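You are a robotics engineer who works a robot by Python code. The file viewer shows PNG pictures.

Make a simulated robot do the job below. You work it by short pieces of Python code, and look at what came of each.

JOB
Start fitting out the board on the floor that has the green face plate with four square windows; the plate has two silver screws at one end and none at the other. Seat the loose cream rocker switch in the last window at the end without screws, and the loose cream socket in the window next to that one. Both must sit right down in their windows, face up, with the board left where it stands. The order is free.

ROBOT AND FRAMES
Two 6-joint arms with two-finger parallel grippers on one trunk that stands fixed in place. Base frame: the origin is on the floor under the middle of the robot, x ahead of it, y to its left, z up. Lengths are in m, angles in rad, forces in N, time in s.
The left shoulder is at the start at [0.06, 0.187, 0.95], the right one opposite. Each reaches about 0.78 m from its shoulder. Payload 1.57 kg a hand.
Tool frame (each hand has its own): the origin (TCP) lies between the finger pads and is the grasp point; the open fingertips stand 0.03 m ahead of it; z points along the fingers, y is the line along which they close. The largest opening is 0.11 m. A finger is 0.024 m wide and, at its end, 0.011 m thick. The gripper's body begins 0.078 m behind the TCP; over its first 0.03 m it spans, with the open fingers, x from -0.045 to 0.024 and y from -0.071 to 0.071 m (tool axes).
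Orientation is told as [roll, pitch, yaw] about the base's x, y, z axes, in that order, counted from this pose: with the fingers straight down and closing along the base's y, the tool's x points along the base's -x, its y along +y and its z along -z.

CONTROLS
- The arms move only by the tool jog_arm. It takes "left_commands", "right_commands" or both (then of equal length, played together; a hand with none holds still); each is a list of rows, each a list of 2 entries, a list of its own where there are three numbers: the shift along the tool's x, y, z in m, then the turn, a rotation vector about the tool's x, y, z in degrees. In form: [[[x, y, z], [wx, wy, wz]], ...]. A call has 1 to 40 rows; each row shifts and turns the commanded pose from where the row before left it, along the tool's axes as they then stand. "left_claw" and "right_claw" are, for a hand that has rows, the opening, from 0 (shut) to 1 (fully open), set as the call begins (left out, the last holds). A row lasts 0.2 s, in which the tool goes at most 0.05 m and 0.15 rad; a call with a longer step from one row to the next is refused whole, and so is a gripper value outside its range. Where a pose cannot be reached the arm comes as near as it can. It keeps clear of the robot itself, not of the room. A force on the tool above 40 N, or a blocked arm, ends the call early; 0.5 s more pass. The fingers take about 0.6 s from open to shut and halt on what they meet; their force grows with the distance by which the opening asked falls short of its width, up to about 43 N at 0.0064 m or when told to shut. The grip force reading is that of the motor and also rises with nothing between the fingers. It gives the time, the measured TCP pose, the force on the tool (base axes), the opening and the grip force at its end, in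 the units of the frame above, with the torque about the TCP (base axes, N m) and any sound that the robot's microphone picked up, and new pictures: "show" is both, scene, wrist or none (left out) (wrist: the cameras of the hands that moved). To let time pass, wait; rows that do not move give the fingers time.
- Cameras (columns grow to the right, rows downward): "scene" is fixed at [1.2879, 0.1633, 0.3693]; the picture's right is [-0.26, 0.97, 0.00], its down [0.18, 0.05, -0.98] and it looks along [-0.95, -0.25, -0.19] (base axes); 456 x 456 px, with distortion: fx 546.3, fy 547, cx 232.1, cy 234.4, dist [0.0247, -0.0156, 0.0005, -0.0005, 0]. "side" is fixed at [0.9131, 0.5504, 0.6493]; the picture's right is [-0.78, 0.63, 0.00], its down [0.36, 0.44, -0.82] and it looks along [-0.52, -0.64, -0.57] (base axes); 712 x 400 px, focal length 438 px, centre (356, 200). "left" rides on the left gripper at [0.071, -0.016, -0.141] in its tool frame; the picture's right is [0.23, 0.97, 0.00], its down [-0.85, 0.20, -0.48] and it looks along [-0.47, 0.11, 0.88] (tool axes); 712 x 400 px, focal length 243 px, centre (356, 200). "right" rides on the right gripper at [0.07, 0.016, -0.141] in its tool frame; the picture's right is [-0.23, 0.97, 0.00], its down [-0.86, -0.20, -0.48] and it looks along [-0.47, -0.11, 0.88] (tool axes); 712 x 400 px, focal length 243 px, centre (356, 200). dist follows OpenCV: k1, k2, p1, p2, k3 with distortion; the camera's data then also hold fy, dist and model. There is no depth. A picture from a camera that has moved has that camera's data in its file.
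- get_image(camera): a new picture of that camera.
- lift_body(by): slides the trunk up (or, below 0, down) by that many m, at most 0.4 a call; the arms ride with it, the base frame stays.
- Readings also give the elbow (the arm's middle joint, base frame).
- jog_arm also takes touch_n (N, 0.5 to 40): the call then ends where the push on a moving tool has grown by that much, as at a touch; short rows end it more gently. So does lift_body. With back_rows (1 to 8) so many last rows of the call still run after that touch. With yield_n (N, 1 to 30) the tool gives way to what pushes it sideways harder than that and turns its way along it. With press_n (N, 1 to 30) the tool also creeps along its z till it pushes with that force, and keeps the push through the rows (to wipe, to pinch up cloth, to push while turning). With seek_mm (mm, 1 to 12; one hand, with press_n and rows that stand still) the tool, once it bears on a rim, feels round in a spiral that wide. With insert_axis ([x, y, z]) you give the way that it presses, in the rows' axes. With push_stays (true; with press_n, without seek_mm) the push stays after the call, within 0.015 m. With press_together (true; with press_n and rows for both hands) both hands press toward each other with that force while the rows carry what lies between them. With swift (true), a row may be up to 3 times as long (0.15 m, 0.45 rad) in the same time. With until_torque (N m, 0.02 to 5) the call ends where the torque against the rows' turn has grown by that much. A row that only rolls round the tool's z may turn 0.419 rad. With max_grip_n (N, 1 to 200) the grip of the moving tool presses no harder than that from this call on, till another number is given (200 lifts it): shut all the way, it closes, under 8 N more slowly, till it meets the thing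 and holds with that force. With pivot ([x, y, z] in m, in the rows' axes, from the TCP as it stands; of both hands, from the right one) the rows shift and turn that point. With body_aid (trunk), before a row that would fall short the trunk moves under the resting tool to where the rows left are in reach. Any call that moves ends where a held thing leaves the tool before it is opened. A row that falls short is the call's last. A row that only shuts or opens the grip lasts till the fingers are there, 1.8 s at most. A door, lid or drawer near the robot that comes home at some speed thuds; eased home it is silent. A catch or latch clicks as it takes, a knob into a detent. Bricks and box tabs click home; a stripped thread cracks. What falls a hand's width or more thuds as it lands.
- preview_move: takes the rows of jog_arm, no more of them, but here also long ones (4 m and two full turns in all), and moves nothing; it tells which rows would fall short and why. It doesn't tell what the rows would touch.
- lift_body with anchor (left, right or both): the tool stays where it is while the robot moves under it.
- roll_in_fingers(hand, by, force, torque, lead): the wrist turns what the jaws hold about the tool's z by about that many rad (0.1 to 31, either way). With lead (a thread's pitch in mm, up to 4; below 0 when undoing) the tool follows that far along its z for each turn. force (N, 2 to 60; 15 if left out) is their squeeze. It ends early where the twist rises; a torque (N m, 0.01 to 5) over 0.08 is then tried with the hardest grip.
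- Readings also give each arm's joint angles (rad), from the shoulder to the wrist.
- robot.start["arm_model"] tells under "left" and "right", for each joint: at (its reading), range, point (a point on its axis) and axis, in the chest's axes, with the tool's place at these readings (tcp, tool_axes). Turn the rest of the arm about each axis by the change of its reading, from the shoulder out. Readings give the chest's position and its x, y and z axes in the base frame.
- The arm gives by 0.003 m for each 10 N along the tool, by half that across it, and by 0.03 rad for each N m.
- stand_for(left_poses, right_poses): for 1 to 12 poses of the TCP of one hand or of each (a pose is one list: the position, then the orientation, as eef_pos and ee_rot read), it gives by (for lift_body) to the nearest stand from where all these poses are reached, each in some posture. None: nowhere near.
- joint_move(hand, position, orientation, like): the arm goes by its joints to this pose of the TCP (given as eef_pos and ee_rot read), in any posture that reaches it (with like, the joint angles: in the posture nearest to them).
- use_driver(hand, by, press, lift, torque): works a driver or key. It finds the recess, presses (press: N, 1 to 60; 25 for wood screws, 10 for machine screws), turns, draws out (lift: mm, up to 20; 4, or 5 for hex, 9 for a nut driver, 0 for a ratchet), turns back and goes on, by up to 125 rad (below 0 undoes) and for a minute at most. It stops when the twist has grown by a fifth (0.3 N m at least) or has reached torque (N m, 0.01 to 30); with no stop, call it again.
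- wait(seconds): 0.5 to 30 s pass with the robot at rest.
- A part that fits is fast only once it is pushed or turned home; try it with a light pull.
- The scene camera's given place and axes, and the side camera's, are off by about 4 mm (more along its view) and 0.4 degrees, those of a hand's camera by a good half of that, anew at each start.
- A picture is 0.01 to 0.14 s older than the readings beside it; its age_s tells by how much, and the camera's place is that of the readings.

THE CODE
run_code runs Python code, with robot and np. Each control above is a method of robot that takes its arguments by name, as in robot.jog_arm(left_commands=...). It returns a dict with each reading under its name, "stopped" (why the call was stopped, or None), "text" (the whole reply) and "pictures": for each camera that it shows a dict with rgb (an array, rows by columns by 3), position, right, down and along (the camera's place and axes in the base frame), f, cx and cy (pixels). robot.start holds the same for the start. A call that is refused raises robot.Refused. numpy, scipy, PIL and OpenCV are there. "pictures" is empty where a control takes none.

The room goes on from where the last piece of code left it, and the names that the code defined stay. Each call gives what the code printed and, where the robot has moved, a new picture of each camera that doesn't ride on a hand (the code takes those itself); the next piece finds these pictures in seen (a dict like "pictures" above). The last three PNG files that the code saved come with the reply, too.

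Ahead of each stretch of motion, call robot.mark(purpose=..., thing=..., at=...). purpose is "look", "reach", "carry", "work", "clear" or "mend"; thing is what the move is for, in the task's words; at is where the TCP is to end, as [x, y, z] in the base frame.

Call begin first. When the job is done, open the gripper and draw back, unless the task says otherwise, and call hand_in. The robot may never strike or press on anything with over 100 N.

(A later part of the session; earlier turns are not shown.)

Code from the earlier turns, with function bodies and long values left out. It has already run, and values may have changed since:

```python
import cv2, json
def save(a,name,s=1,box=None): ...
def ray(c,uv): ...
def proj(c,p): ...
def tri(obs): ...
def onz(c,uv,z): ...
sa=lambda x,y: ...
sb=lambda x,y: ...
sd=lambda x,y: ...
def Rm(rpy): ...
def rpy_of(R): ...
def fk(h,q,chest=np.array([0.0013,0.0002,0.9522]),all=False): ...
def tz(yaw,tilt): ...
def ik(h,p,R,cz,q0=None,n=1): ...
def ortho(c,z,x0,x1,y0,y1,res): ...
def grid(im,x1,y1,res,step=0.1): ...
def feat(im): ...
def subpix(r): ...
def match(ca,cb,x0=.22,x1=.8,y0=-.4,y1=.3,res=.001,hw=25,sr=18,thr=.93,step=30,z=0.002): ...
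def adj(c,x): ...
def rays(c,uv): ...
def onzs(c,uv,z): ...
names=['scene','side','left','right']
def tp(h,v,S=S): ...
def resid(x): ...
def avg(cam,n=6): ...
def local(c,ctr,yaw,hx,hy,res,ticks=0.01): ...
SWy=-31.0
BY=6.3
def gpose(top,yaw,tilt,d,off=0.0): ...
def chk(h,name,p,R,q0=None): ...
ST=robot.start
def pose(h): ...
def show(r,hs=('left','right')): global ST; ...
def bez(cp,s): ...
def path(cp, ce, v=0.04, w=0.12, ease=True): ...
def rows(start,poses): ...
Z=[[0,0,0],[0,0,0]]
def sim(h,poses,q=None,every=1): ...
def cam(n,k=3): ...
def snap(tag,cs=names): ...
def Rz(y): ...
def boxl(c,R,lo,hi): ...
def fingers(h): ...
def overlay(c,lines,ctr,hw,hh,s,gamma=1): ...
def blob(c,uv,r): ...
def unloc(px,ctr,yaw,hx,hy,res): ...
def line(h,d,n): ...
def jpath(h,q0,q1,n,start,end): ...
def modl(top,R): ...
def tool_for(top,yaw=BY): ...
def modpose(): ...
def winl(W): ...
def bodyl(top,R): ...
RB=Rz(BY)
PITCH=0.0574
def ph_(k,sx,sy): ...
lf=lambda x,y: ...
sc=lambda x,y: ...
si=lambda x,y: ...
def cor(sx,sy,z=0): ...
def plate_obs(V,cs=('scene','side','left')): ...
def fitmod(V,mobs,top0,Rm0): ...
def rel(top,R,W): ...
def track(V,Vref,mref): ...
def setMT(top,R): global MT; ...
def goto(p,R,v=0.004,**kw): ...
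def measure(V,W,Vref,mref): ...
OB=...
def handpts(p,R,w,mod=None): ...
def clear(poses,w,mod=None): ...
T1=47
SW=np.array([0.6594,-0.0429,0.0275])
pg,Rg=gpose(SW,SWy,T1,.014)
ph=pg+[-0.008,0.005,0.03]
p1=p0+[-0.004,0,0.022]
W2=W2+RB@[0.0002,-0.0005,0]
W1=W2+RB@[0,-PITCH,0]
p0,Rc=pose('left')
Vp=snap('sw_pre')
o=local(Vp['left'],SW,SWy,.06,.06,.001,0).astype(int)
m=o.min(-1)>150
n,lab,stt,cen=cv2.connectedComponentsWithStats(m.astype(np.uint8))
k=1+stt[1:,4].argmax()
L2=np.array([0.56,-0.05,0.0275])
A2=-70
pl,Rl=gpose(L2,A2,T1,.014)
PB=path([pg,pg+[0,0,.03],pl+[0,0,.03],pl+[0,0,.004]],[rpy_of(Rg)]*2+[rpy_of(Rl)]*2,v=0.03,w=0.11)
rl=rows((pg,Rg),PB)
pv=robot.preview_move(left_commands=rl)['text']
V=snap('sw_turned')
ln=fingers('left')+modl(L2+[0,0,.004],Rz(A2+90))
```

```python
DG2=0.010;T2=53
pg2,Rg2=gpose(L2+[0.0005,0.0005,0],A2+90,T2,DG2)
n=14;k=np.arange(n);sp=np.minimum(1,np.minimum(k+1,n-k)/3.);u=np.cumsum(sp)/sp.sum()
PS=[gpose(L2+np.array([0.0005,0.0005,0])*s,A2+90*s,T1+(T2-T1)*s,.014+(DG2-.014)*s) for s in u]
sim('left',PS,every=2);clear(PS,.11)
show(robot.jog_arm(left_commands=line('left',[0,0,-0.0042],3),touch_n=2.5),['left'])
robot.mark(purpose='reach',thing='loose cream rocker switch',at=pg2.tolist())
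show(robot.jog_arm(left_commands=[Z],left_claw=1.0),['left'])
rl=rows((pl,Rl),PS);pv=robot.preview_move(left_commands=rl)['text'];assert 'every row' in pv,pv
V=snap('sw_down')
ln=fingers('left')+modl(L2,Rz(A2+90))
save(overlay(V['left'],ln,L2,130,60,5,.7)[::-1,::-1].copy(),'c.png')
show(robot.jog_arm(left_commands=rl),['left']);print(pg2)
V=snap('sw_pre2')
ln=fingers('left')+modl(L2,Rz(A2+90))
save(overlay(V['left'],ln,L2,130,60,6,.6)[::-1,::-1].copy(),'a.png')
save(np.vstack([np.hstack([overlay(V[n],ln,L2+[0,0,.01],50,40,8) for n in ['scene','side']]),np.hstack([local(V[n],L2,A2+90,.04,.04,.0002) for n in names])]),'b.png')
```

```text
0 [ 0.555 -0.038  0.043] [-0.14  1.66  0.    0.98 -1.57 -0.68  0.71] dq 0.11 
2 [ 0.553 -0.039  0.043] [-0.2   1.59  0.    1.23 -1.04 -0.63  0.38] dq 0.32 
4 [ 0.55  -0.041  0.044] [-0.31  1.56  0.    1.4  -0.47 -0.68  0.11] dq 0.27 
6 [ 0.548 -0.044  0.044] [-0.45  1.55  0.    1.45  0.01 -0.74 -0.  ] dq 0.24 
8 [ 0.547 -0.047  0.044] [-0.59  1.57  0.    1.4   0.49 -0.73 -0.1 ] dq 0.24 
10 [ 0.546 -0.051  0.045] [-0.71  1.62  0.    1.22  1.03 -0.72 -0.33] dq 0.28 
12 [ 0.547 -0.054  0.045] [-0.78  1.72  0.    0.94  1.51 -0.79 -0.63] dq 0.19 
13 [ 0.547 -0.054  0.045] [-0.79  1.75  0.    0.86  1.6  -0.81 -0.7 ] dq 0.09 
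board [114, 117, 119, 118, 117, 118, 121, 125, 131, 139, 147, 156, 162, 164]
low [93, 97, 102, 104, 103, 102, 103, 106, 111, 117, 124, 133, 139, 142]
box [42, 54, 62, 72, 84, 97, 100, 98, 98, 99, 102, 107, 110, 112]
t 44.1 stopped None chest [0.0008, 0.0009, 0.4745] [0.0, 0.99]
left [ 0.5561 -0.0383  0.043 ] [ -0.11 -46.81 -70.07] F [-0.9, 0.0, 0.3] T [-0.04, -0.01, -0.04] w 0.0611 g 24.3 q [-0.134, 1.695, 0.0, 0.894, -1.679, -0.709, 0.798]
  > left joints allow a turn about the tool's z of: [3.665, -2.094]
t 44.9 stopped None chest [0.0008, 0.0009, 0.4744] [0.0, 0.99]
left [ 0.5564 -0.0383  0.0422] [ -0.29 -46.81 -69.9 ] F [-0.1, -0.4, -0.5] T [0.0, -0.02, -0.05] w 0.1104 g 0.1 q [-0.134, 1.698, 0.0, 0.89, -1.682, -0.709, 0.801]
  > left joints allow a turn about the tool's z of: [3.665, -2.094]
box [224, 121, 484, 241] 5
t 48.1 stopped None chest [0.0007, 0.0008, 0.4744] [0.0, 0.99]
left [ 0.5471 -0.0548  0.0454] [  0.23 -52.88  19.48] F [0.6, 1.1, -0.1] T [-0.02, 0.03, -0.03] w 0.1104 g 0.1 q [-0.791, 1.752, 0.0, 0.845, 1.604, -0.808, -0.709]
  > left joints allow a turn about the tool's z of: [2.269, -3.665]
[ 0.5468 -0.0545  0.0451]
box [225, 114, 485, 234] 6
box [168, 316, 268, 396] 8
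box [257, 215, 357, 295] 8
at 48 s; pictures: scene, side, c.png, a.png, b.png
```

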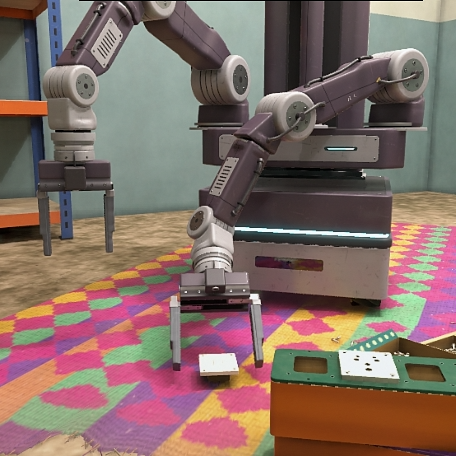

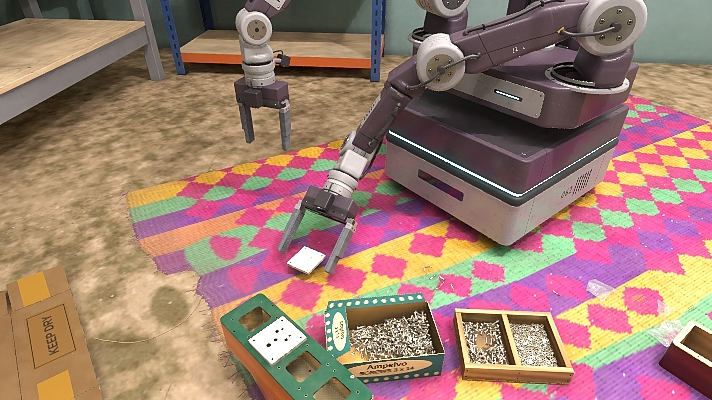

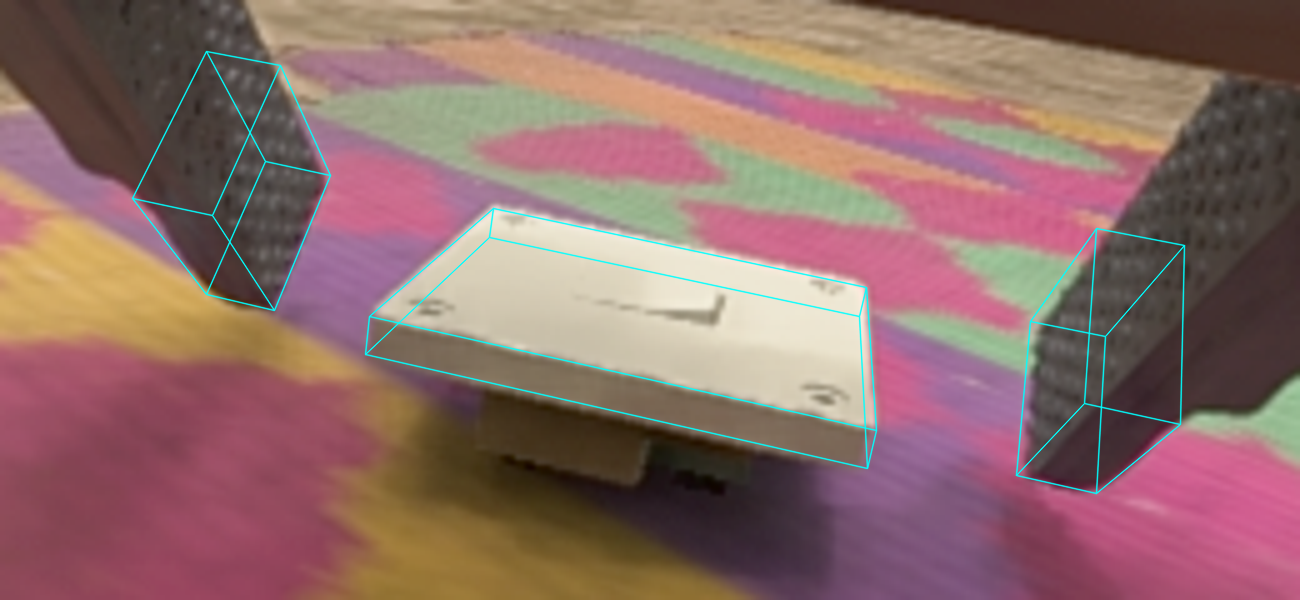

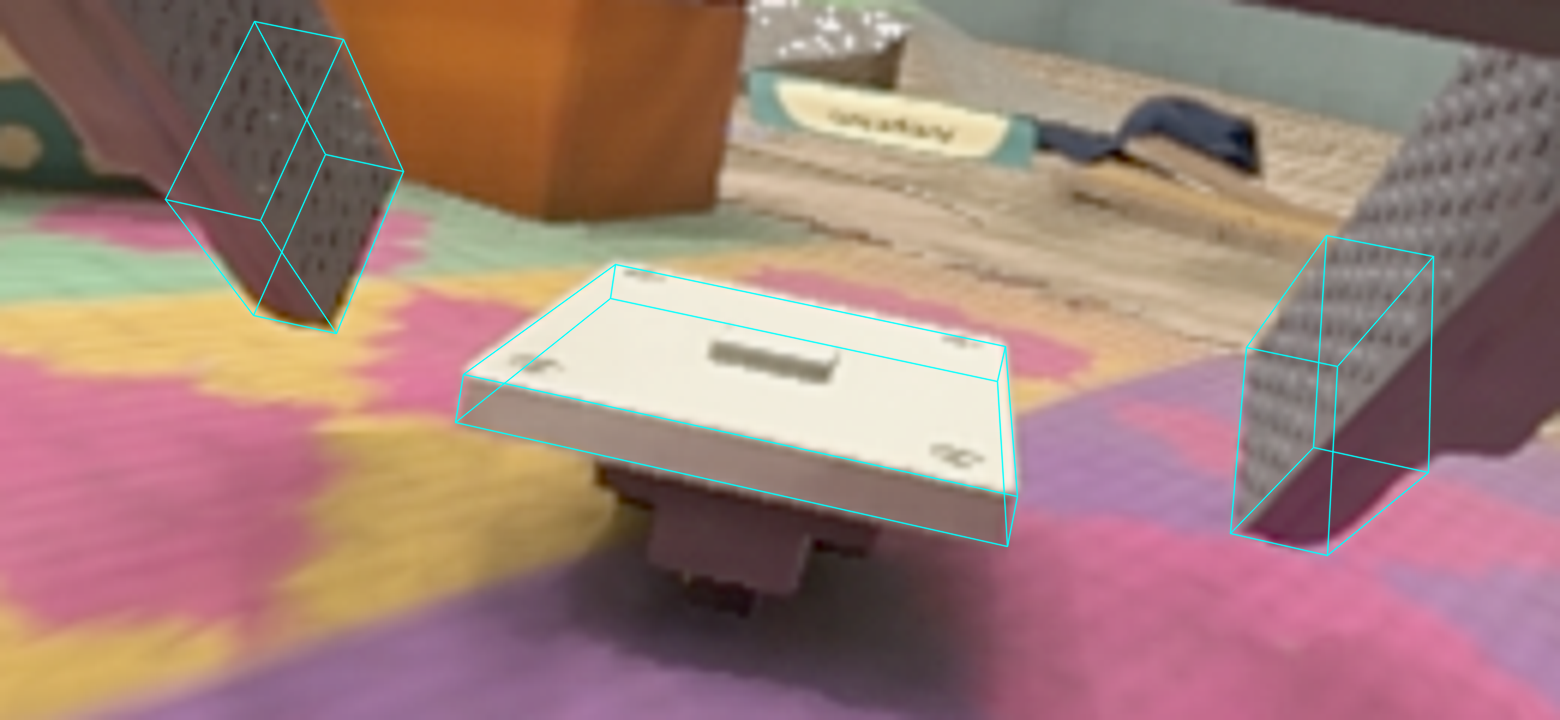

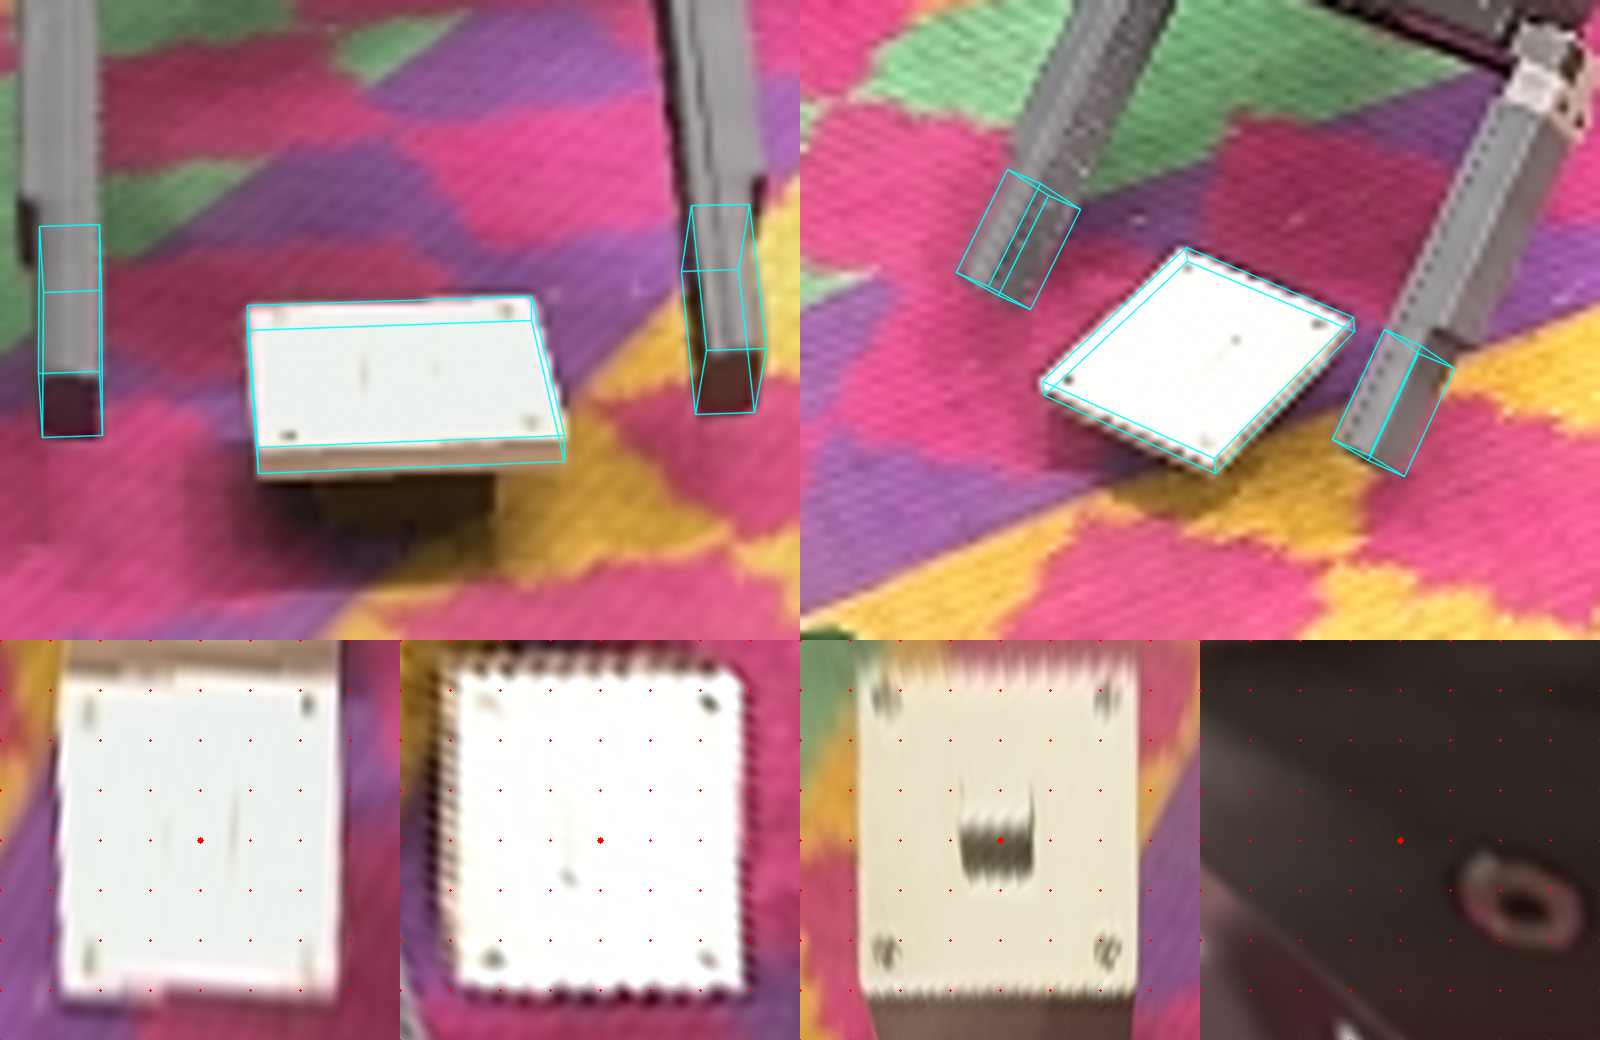

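```python
show(robot.jog_arm(left_commands=[Z],left_claw=0),['left'])
assert 0.052<ST['left_width']<0.057
Vg=snap('sw_grip2')
t=Rg2.T@(L2+Rz(20)@[.001,0,0]-pg2);t[1]=0
MT=(t,Rg2.T@Rz(A2+90));print(t)
save(overlay(Vg['left'],modl(*modpose()),L2,120,50,6,.6)[::-1,::-1].copy(),'c.png')
ph,Rh=tool_for(W1+[0,0,0.034])
PB=path([pg2,pg2+[0.01,0,.11],ph+[-0.05,-0.04,.06],ph],[rpy_of(Rg2)]*2+[rpy_of(Rh)]*2,v=0.035)
sim('left',PB);clear(PB,.055,MT)
rl=rows((pg2,Rg2),PB)
pv=robot.preview_move(left_commands=rl+rows((ph,Rh),[(ph-[0,0,.02],Rh)]))['text'];print(pv)
assert 'every row' in pv
robot.mark(purpose='carry',thing='loose cream rocker switch',at=tool_for(W1+[0,0,.017])[0].tolist())
show(robot.jog_arm(left_commands=rl),['left']);print(ph,np.degrees(rpy_of(Rh)))
V=snap('w1_hover')
ln=modl(*modpose())+winl(W1)
save(np.vstack([overlay(V['left'],l,W1+[0,0,.02],120,50,6,.8)[::-1,::-1] for l in ([],ln)]),'a.png')
save(np.vstack([np.hstack([overlay(V[n],l,W1+[0,0,.02],50,40,8,1) for n in ['scene','side']]) for l in ([],ln)]),'b.png')
```

```text
t 51.2 stopped None chest [0.0006, 0.0008, 0.4745] [0.0, 0.99]
left [ 0.5471 -0.0536  0.0447] [  0.29 -53.11  19.48] F [-0.7, 0.8, 4.5] T [-0.01, -0.03, -0.05] w 0.0543 g 24.7 q [-0.791, 1.756, 0.0, 0.841, 1.606, -0.813, -0.709]
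  > left joints allow a turn about the tool's z of: [2.269, -3.665]
[0.0051 0.     0.0226]
box [236, 123, 476, 223] 6
0 [ 0.548 -0.054  0.056] [-0.79  1.7   0.    0.92  1.59 -0.81 -0.68] dq 0.08 
1 [ 0.553 -0.051  0.077] [-0.78  1.61  0.    1.03  1.55 -0.8  -0.65] dq 0.11 
2 [ 0.565 -0.042  0.106] [-0.74  1.5   0.    1.16  1.48 -0.78 -0.62] dq 0.13 
3 [ 0.581 -0.029  0.131] [-0.69  1.41  0.    1.25  1.4  -0.74 -0.61] dq 0.09 
4 [ 0.599 -0.013  0.153] [-0.62  1.34  0.    1.31  1.32 -0.7  -0.61] dq 0.08 
5 [0.62  0.005 0.171] [-0.55  1.29  0.    1.34  1.24 -0.64 -0.62] dq 0.08 
6 [0.642 0.024 0.185] [-0.48  1.26  0.    1.34  1.17 -0.58 -0.64] dq 0.07 
7 [0.666 0.045 0.194] [-0.4   1.25  0.    1.29  1.11 -0.51 -0.68] dq 0.08 
8 [0.69  0.066 0.198] [-0.33  1.28  0.    1.21  1.07 -0.43 -0.73] dq 0.08 
9 [0.714 0.087 0.194] [-0.26  1.34  0.    1.08  1.09 -0.34 -0.83] dq 0.14 
10 [0.729 0.1   0.185] [-0.23  1.41  0.    0.95  1.18 -0.29 -0.96] dq 0.13 
11 [0.736 0.105 0.178] [-0.21  1.46  0.    0.87  1.27 -0.27 -1.06] dq 0.10 
board [150, 144, 129, 108, 84, 58, 32, 17, 20, 16, 6, 0]
low [132, 126, 111, 93, 79, 72, 76, 85, 89, 85, 75, 69]
box [124, 120, 107, 91, 79, 77, 80, 76, 81, 82, 78, 75]
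every row is in reach
t 54.6 stopped None chest [0.0008, 0.0009, 0.4744] [0.0, 0.99]
left [0.7373 0.105  0.1775] [  0.29 -53.23   6.19] F [0.1, 0.4, 0.0] T [-0.01, 0.0, 0.04] w 0.0543 g 25.2 q [-0.213, 1.475, 0.0, 0.838, 1.292, -0.269, -1.086]
  > left joints allow a turn about the tool's z of: [1.92, -4.189]
[0.7361 0.1053 0.1778] [ -0.  -53.    6.3]
box [241, 107, 481, 207] 6
box [241, 107, 481, 207] 6
box [261, 306, 361, 386] 8
box [203, 270, 303, 350] 8
box [261, 306, 361, 386] 8
box [203, 270, 303, 350] 8
at 55 s; pictures: scene, side, c.png, a.png, b.png
```

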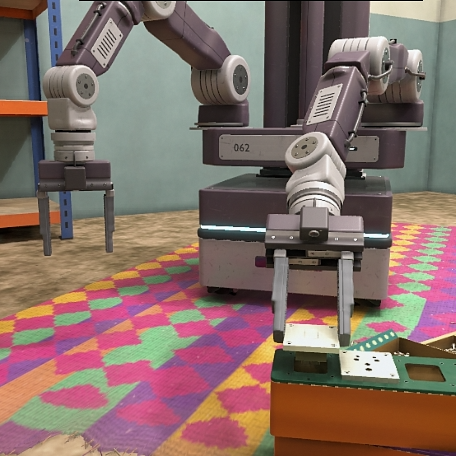

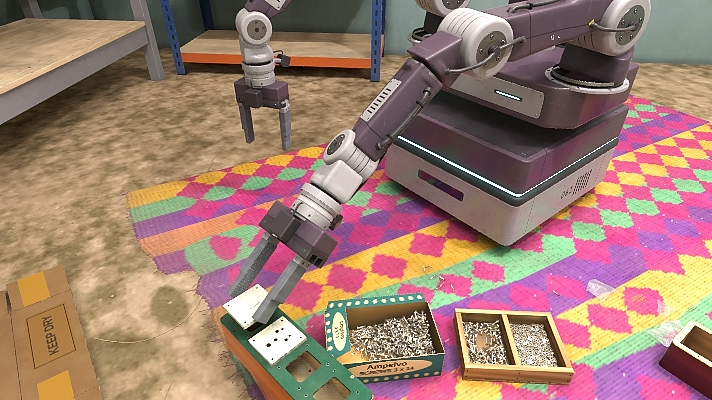

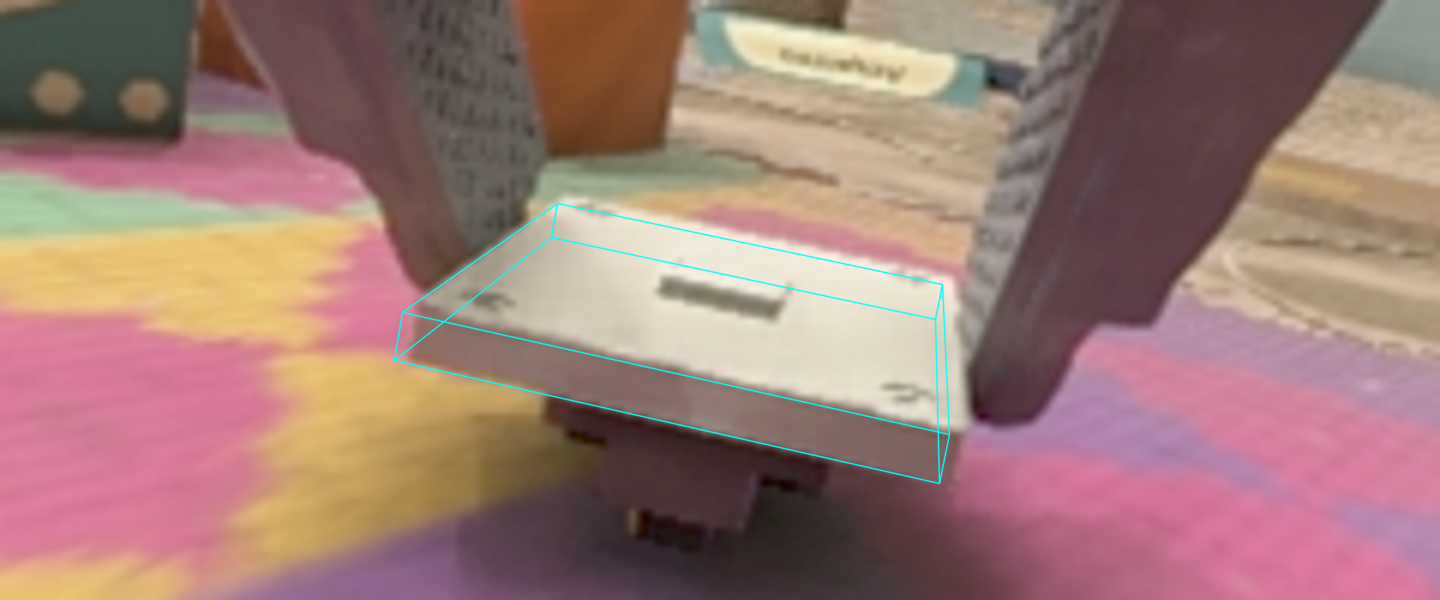

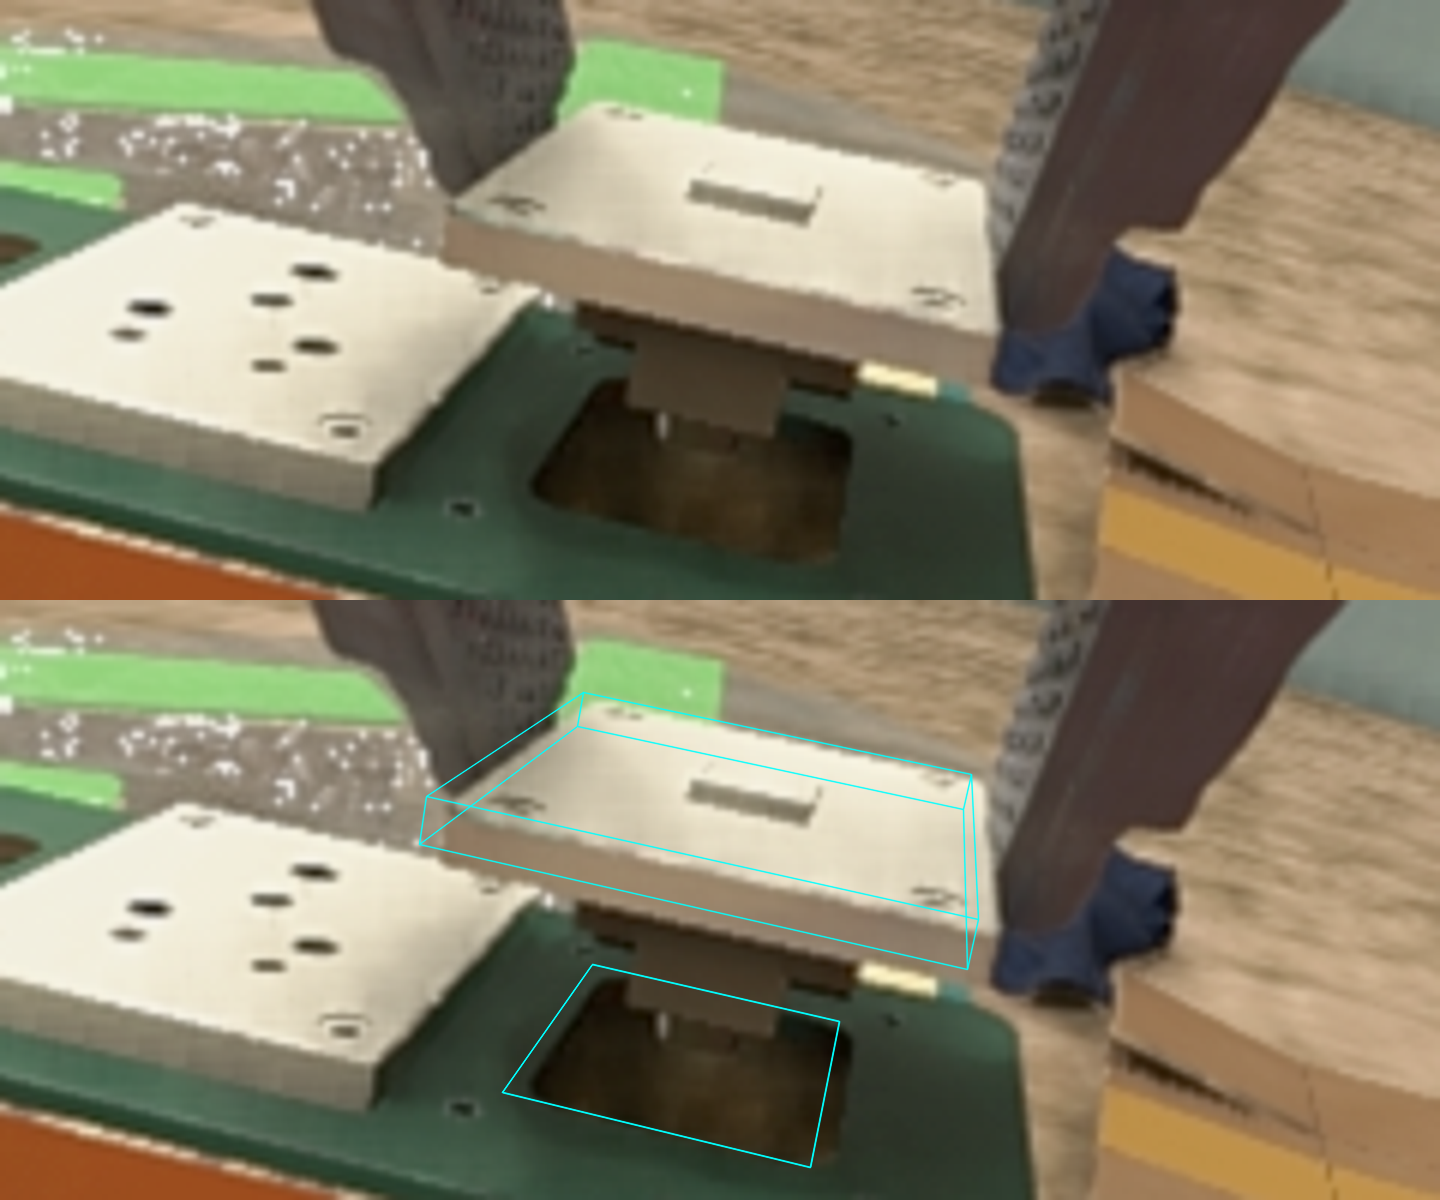

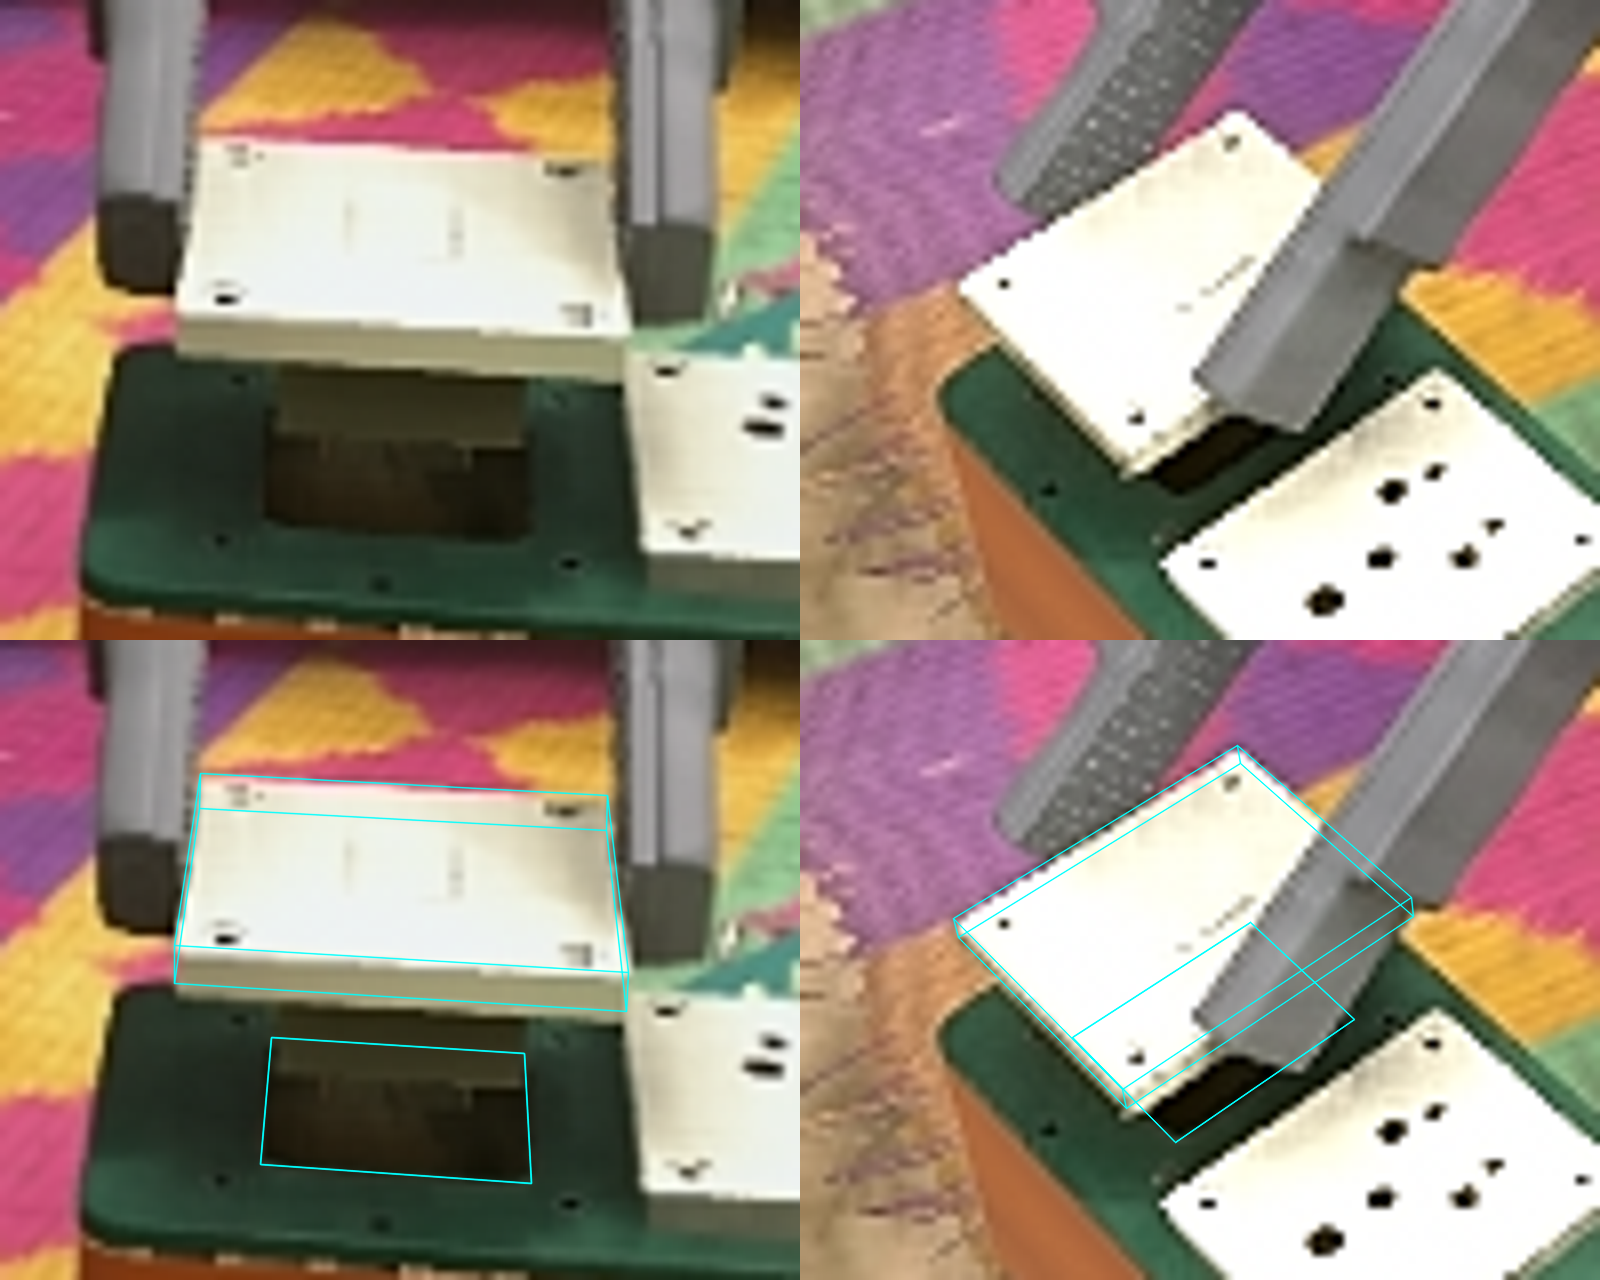

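```python
lf=lambda x,y:(481-x/6,207-y/6)
sc=lambda x,y:(261+x/8,306+y/8)
si=lambda x,y:(203+(x-800)/8,270+y/8)
hl=lambda sx,sy,z=0:np.array([sx*.025,sy*.0218,z])
mobs=[('left',hl(-1,1),lf(517,206)),('left',hl(-1,-1),lf(937,297)),('left',hl(1,1),lf(626,112)),('left',hl(1,-1),lf(938,179)),
('left',cor(-1,1),lf(444,208)),('left',cor(-1,-1),lf(1002,335)),('left',cor(1,1),lf(592,99)),('left',cor(1,-1),lf(985,181)),
('scene',hl(1,-1),sc(227,297)),('scene',hl(1,1),sc(580,315)),('scene',hl(-1,-1),sc(244,156)),('scene',hl(-1,1),sc(563,170)),
('scene',cor(1,-1),sc(177,314)),('scene',cor(1,1),sc(630,338)),
('side',hl(1,-1,-.001),si(1004,283)),('side',hl(1,1,-.001),si(1136,417)),('side',hl(-1,-1,-.001),si(1232,142)),
('side',cor(1,-1),si(957,286)),('side',cor(-1,-1),si(1239,108))]
mobs=[(n,p,np.array(u)) for n,p,u in mobs]
_po=plate_obs
def plate_obs2(V,cs=('scene','side','left')):
    o=[t for t in _po(V,cs) if abs((RB.T@(t[1]-W2))[1])>0.03]
    out=[]
    for n in cs:
        a=[t for t in o if t[0]==n]
        if not a: continue
        d=np.array([t[2]-proj(V[n],t[1])[0] for t in a]);m=np.median(d,0)
        out+=[t for t,e in zip(a,d) if np.linalg.norm(e-m)<(2 if n=='left' else 1)]
    return out
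plate_obs=plate_obs2
for n,p,u in plate_obs(V): print(n,(RB.T@(p-W1)*1000).round(0),(u-proj(V[n],p)[0]).round(2))
rel(*modpose(),W1)
top,R,Cc=fitmod(V,mobs,*modpose());rel(top,R,W1)
ln=modl(top,R)+winl(W1)+boxl(top,R,(-.019,-.016,-.022),(.019,.016,-.005))
save(overlay(Cc['left'],ln,W1+[0,0,.015],120,55,6,.6)[::-1,::-1].copy(),'a.png')
save(np.hstack([overlay(Cc[n],ln,W1+[0,0,.02],50,40,8,.6) for n in ['scene','side']]),'b.png')
Vref,mref=V,mobs
```

```text
scene [25. 22.  0.] [-0.05  0.05]
scene [ 25. -22.   0.] [0.11 0.13]
scene [25. 93.  0.] [-0.23 -0.24]
scene [-25. 137.   0.] [0.24 0.16]
side [-25.  22.   0.] [-0.07  0.92]
side [ 25. 137.   0.] [-0.02  0.18]
side [25. 93.  0.] [0.35 0.17]
side [-25. 137.   0.] [-0.31  0.29]
side [-25.  93.   0.] [0.26 0.3 ]
side [-25. 150.   0.] [-0.28 -0.07]
left [-25.  22.   0.] [-3.18 -0.79]
left [-25. -22.   0.] [-2.92 -0.48]
left [ 25. 137.   0.] [-1.82 -0.75]
left [-25. 137.   0.] [-3.18 -0.54]
left [-25.  93.   0.] [-3.01 -0.69]
left [ 25. 194.   0.] [-1.94 -0.51]
left [ 25. 150.   0.] [-2.02 -0.69]
left [-25. 194.   0.] [-2.9  -0.87]
left [-25. 150.   0.] [-2.86 -0.83]
top rel mm [ 1.23 -0.38 33.72] foot [ 1.32 -0.31 11.72] rot deg [ 0.17 -0.23  0.12]
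plate obs {'scene': 4, 'side': 6, 'left': 9} rms 0.79 max 2.3 sd mm [0.2833 0.1434 0.1506] deg [0.2155 0.2022 0.2087]
cam [[ 0.0001 -0.0007 -0.0008 -0.0004 -0.0004  0.0008]
 [ 0.0003 -0.0004 -0.001   0.0003 -0.0003 -0.0003]
 [ 0.0019  0.0005 -0.0001  0.001  -0.0002  0.0012]]
top rel mm [ 0.85 -0.27 33.16] foot [ 0.95 -0.13 11.16] rot deg [ 0.36 -0.27  0.47]
box [240, 95, 480, 205] 6
box [261, 307, 361, 387] 8
box [203, 270, 303, 350] 8
at 55 s; pictures: a.png, b.png
```

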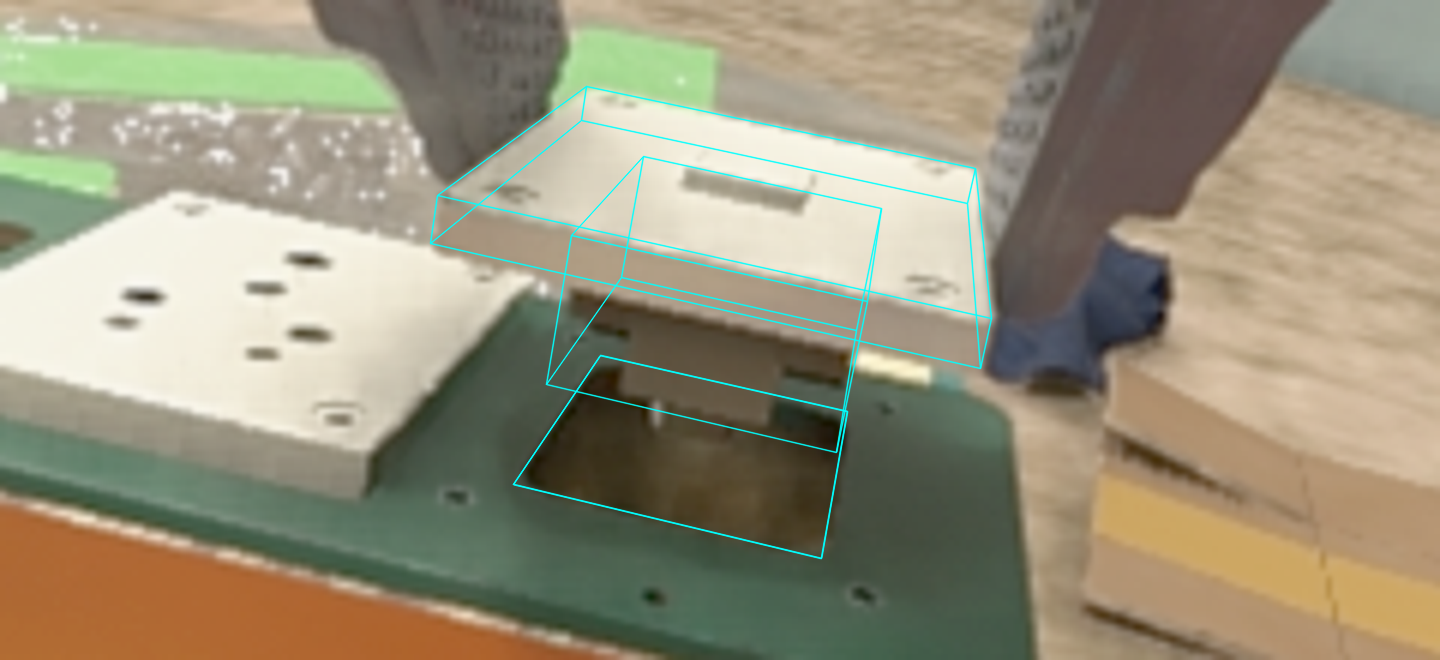

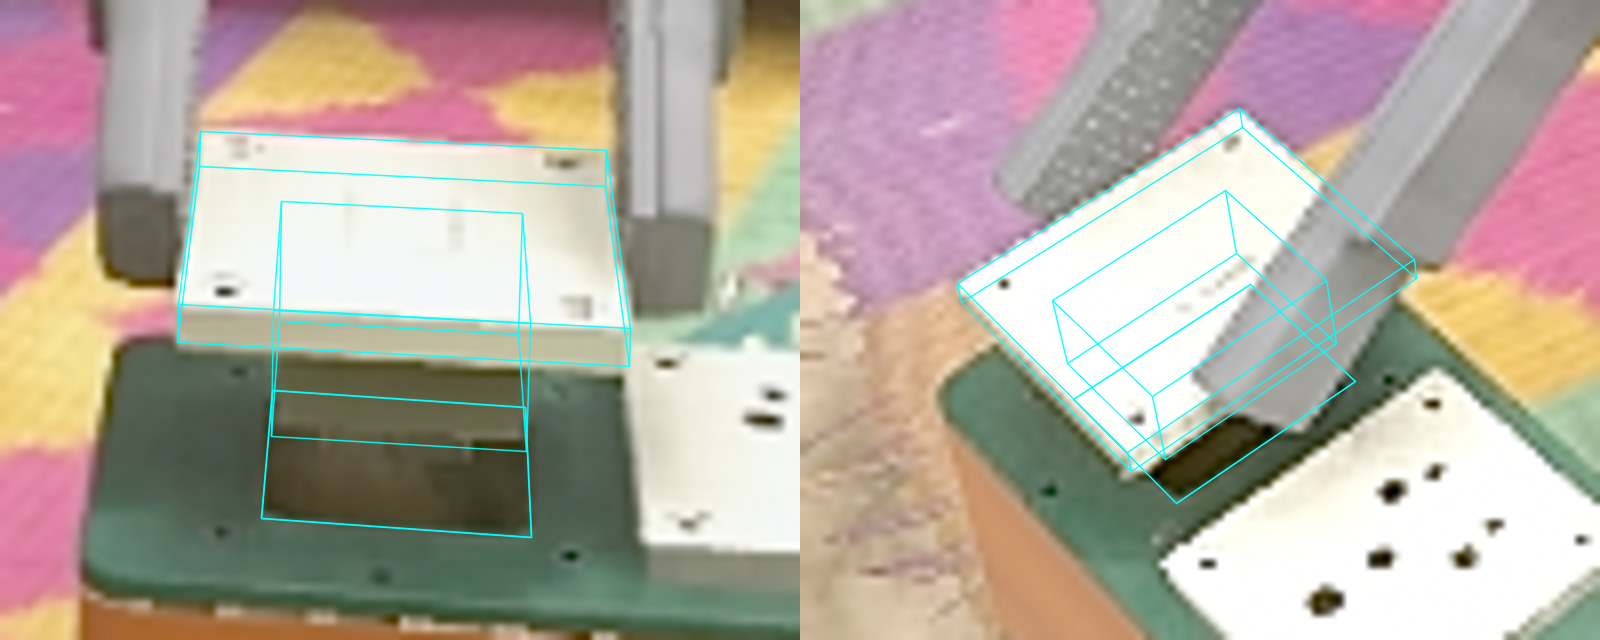

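```python
setMT(top,R)
rl=line('left',RB@[-0.001,0.0001,-0.0025],1)+line('left',[0,0,-0.0132],6)
show(robot.jog_arm(left_commands=rl,touch_n=2.5),['left'])
V=snap('w1_in')
top,R=measure(V,W1,Vref,mref)
```

```text
t 56.4 stopped None chest [0.0009, 0.0009, 0.4744] [0.0, 0.99]
left [0.736  0.1042 0.1599] [  0.29 -53.23   6.19] F [0.4, -0.1, 0.2] T [0.0, -0.05, 0.02] w 0.0543 g 24.7 q [-0.213, 1.522, 0.0, 0.801, 1.26, -0.272, -1.052]
  > left joints allow a turn about the tool's z of: [1.92, -4.014]
top rel mm [-0.53 -0.92 15.56] foot [-0.43 -0.79 -6.44] rot deg [ 0.36 -0.27  0.47]
scene track 0.963 [ 0.14 11.67]
side track 0.976 [3.   5.62]
left track 0.888 [ 3.32 -0.65]
plate obs {'scene': 3, 'side': 5, 'left': 3} rms 1.78 max 9.1 sd mm [0.3824 0.3004 0.2221] deg [0.2195 0.2044 0.2761]
cam [[-0.0007 -0.0004 -0.0005 -0.0003  0.0007  0.0003]
 [-0.0007  0.0004  0.0015 -0.0002  0.0016  0.0004]
 [-0.0004  0.      0.0037  0.      0.0154 -0.001 ]]
top rel mm [-1.25  0.86 18.38] foot [-1.33  1.47 -3.62] rot deg [ 1.57  0.25 -2.19]
box [234, 121, 474, 221] 6
box [234, 121, 474, 221] 6
box [256, 311, 366, 391] 7
box [198, 272, 308, 352] 7
box [256, 311, 366, 391] 7
box [198, 272, 308, 352] 7
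at 56 s; pictures: scene, side, a.png, b.png
```

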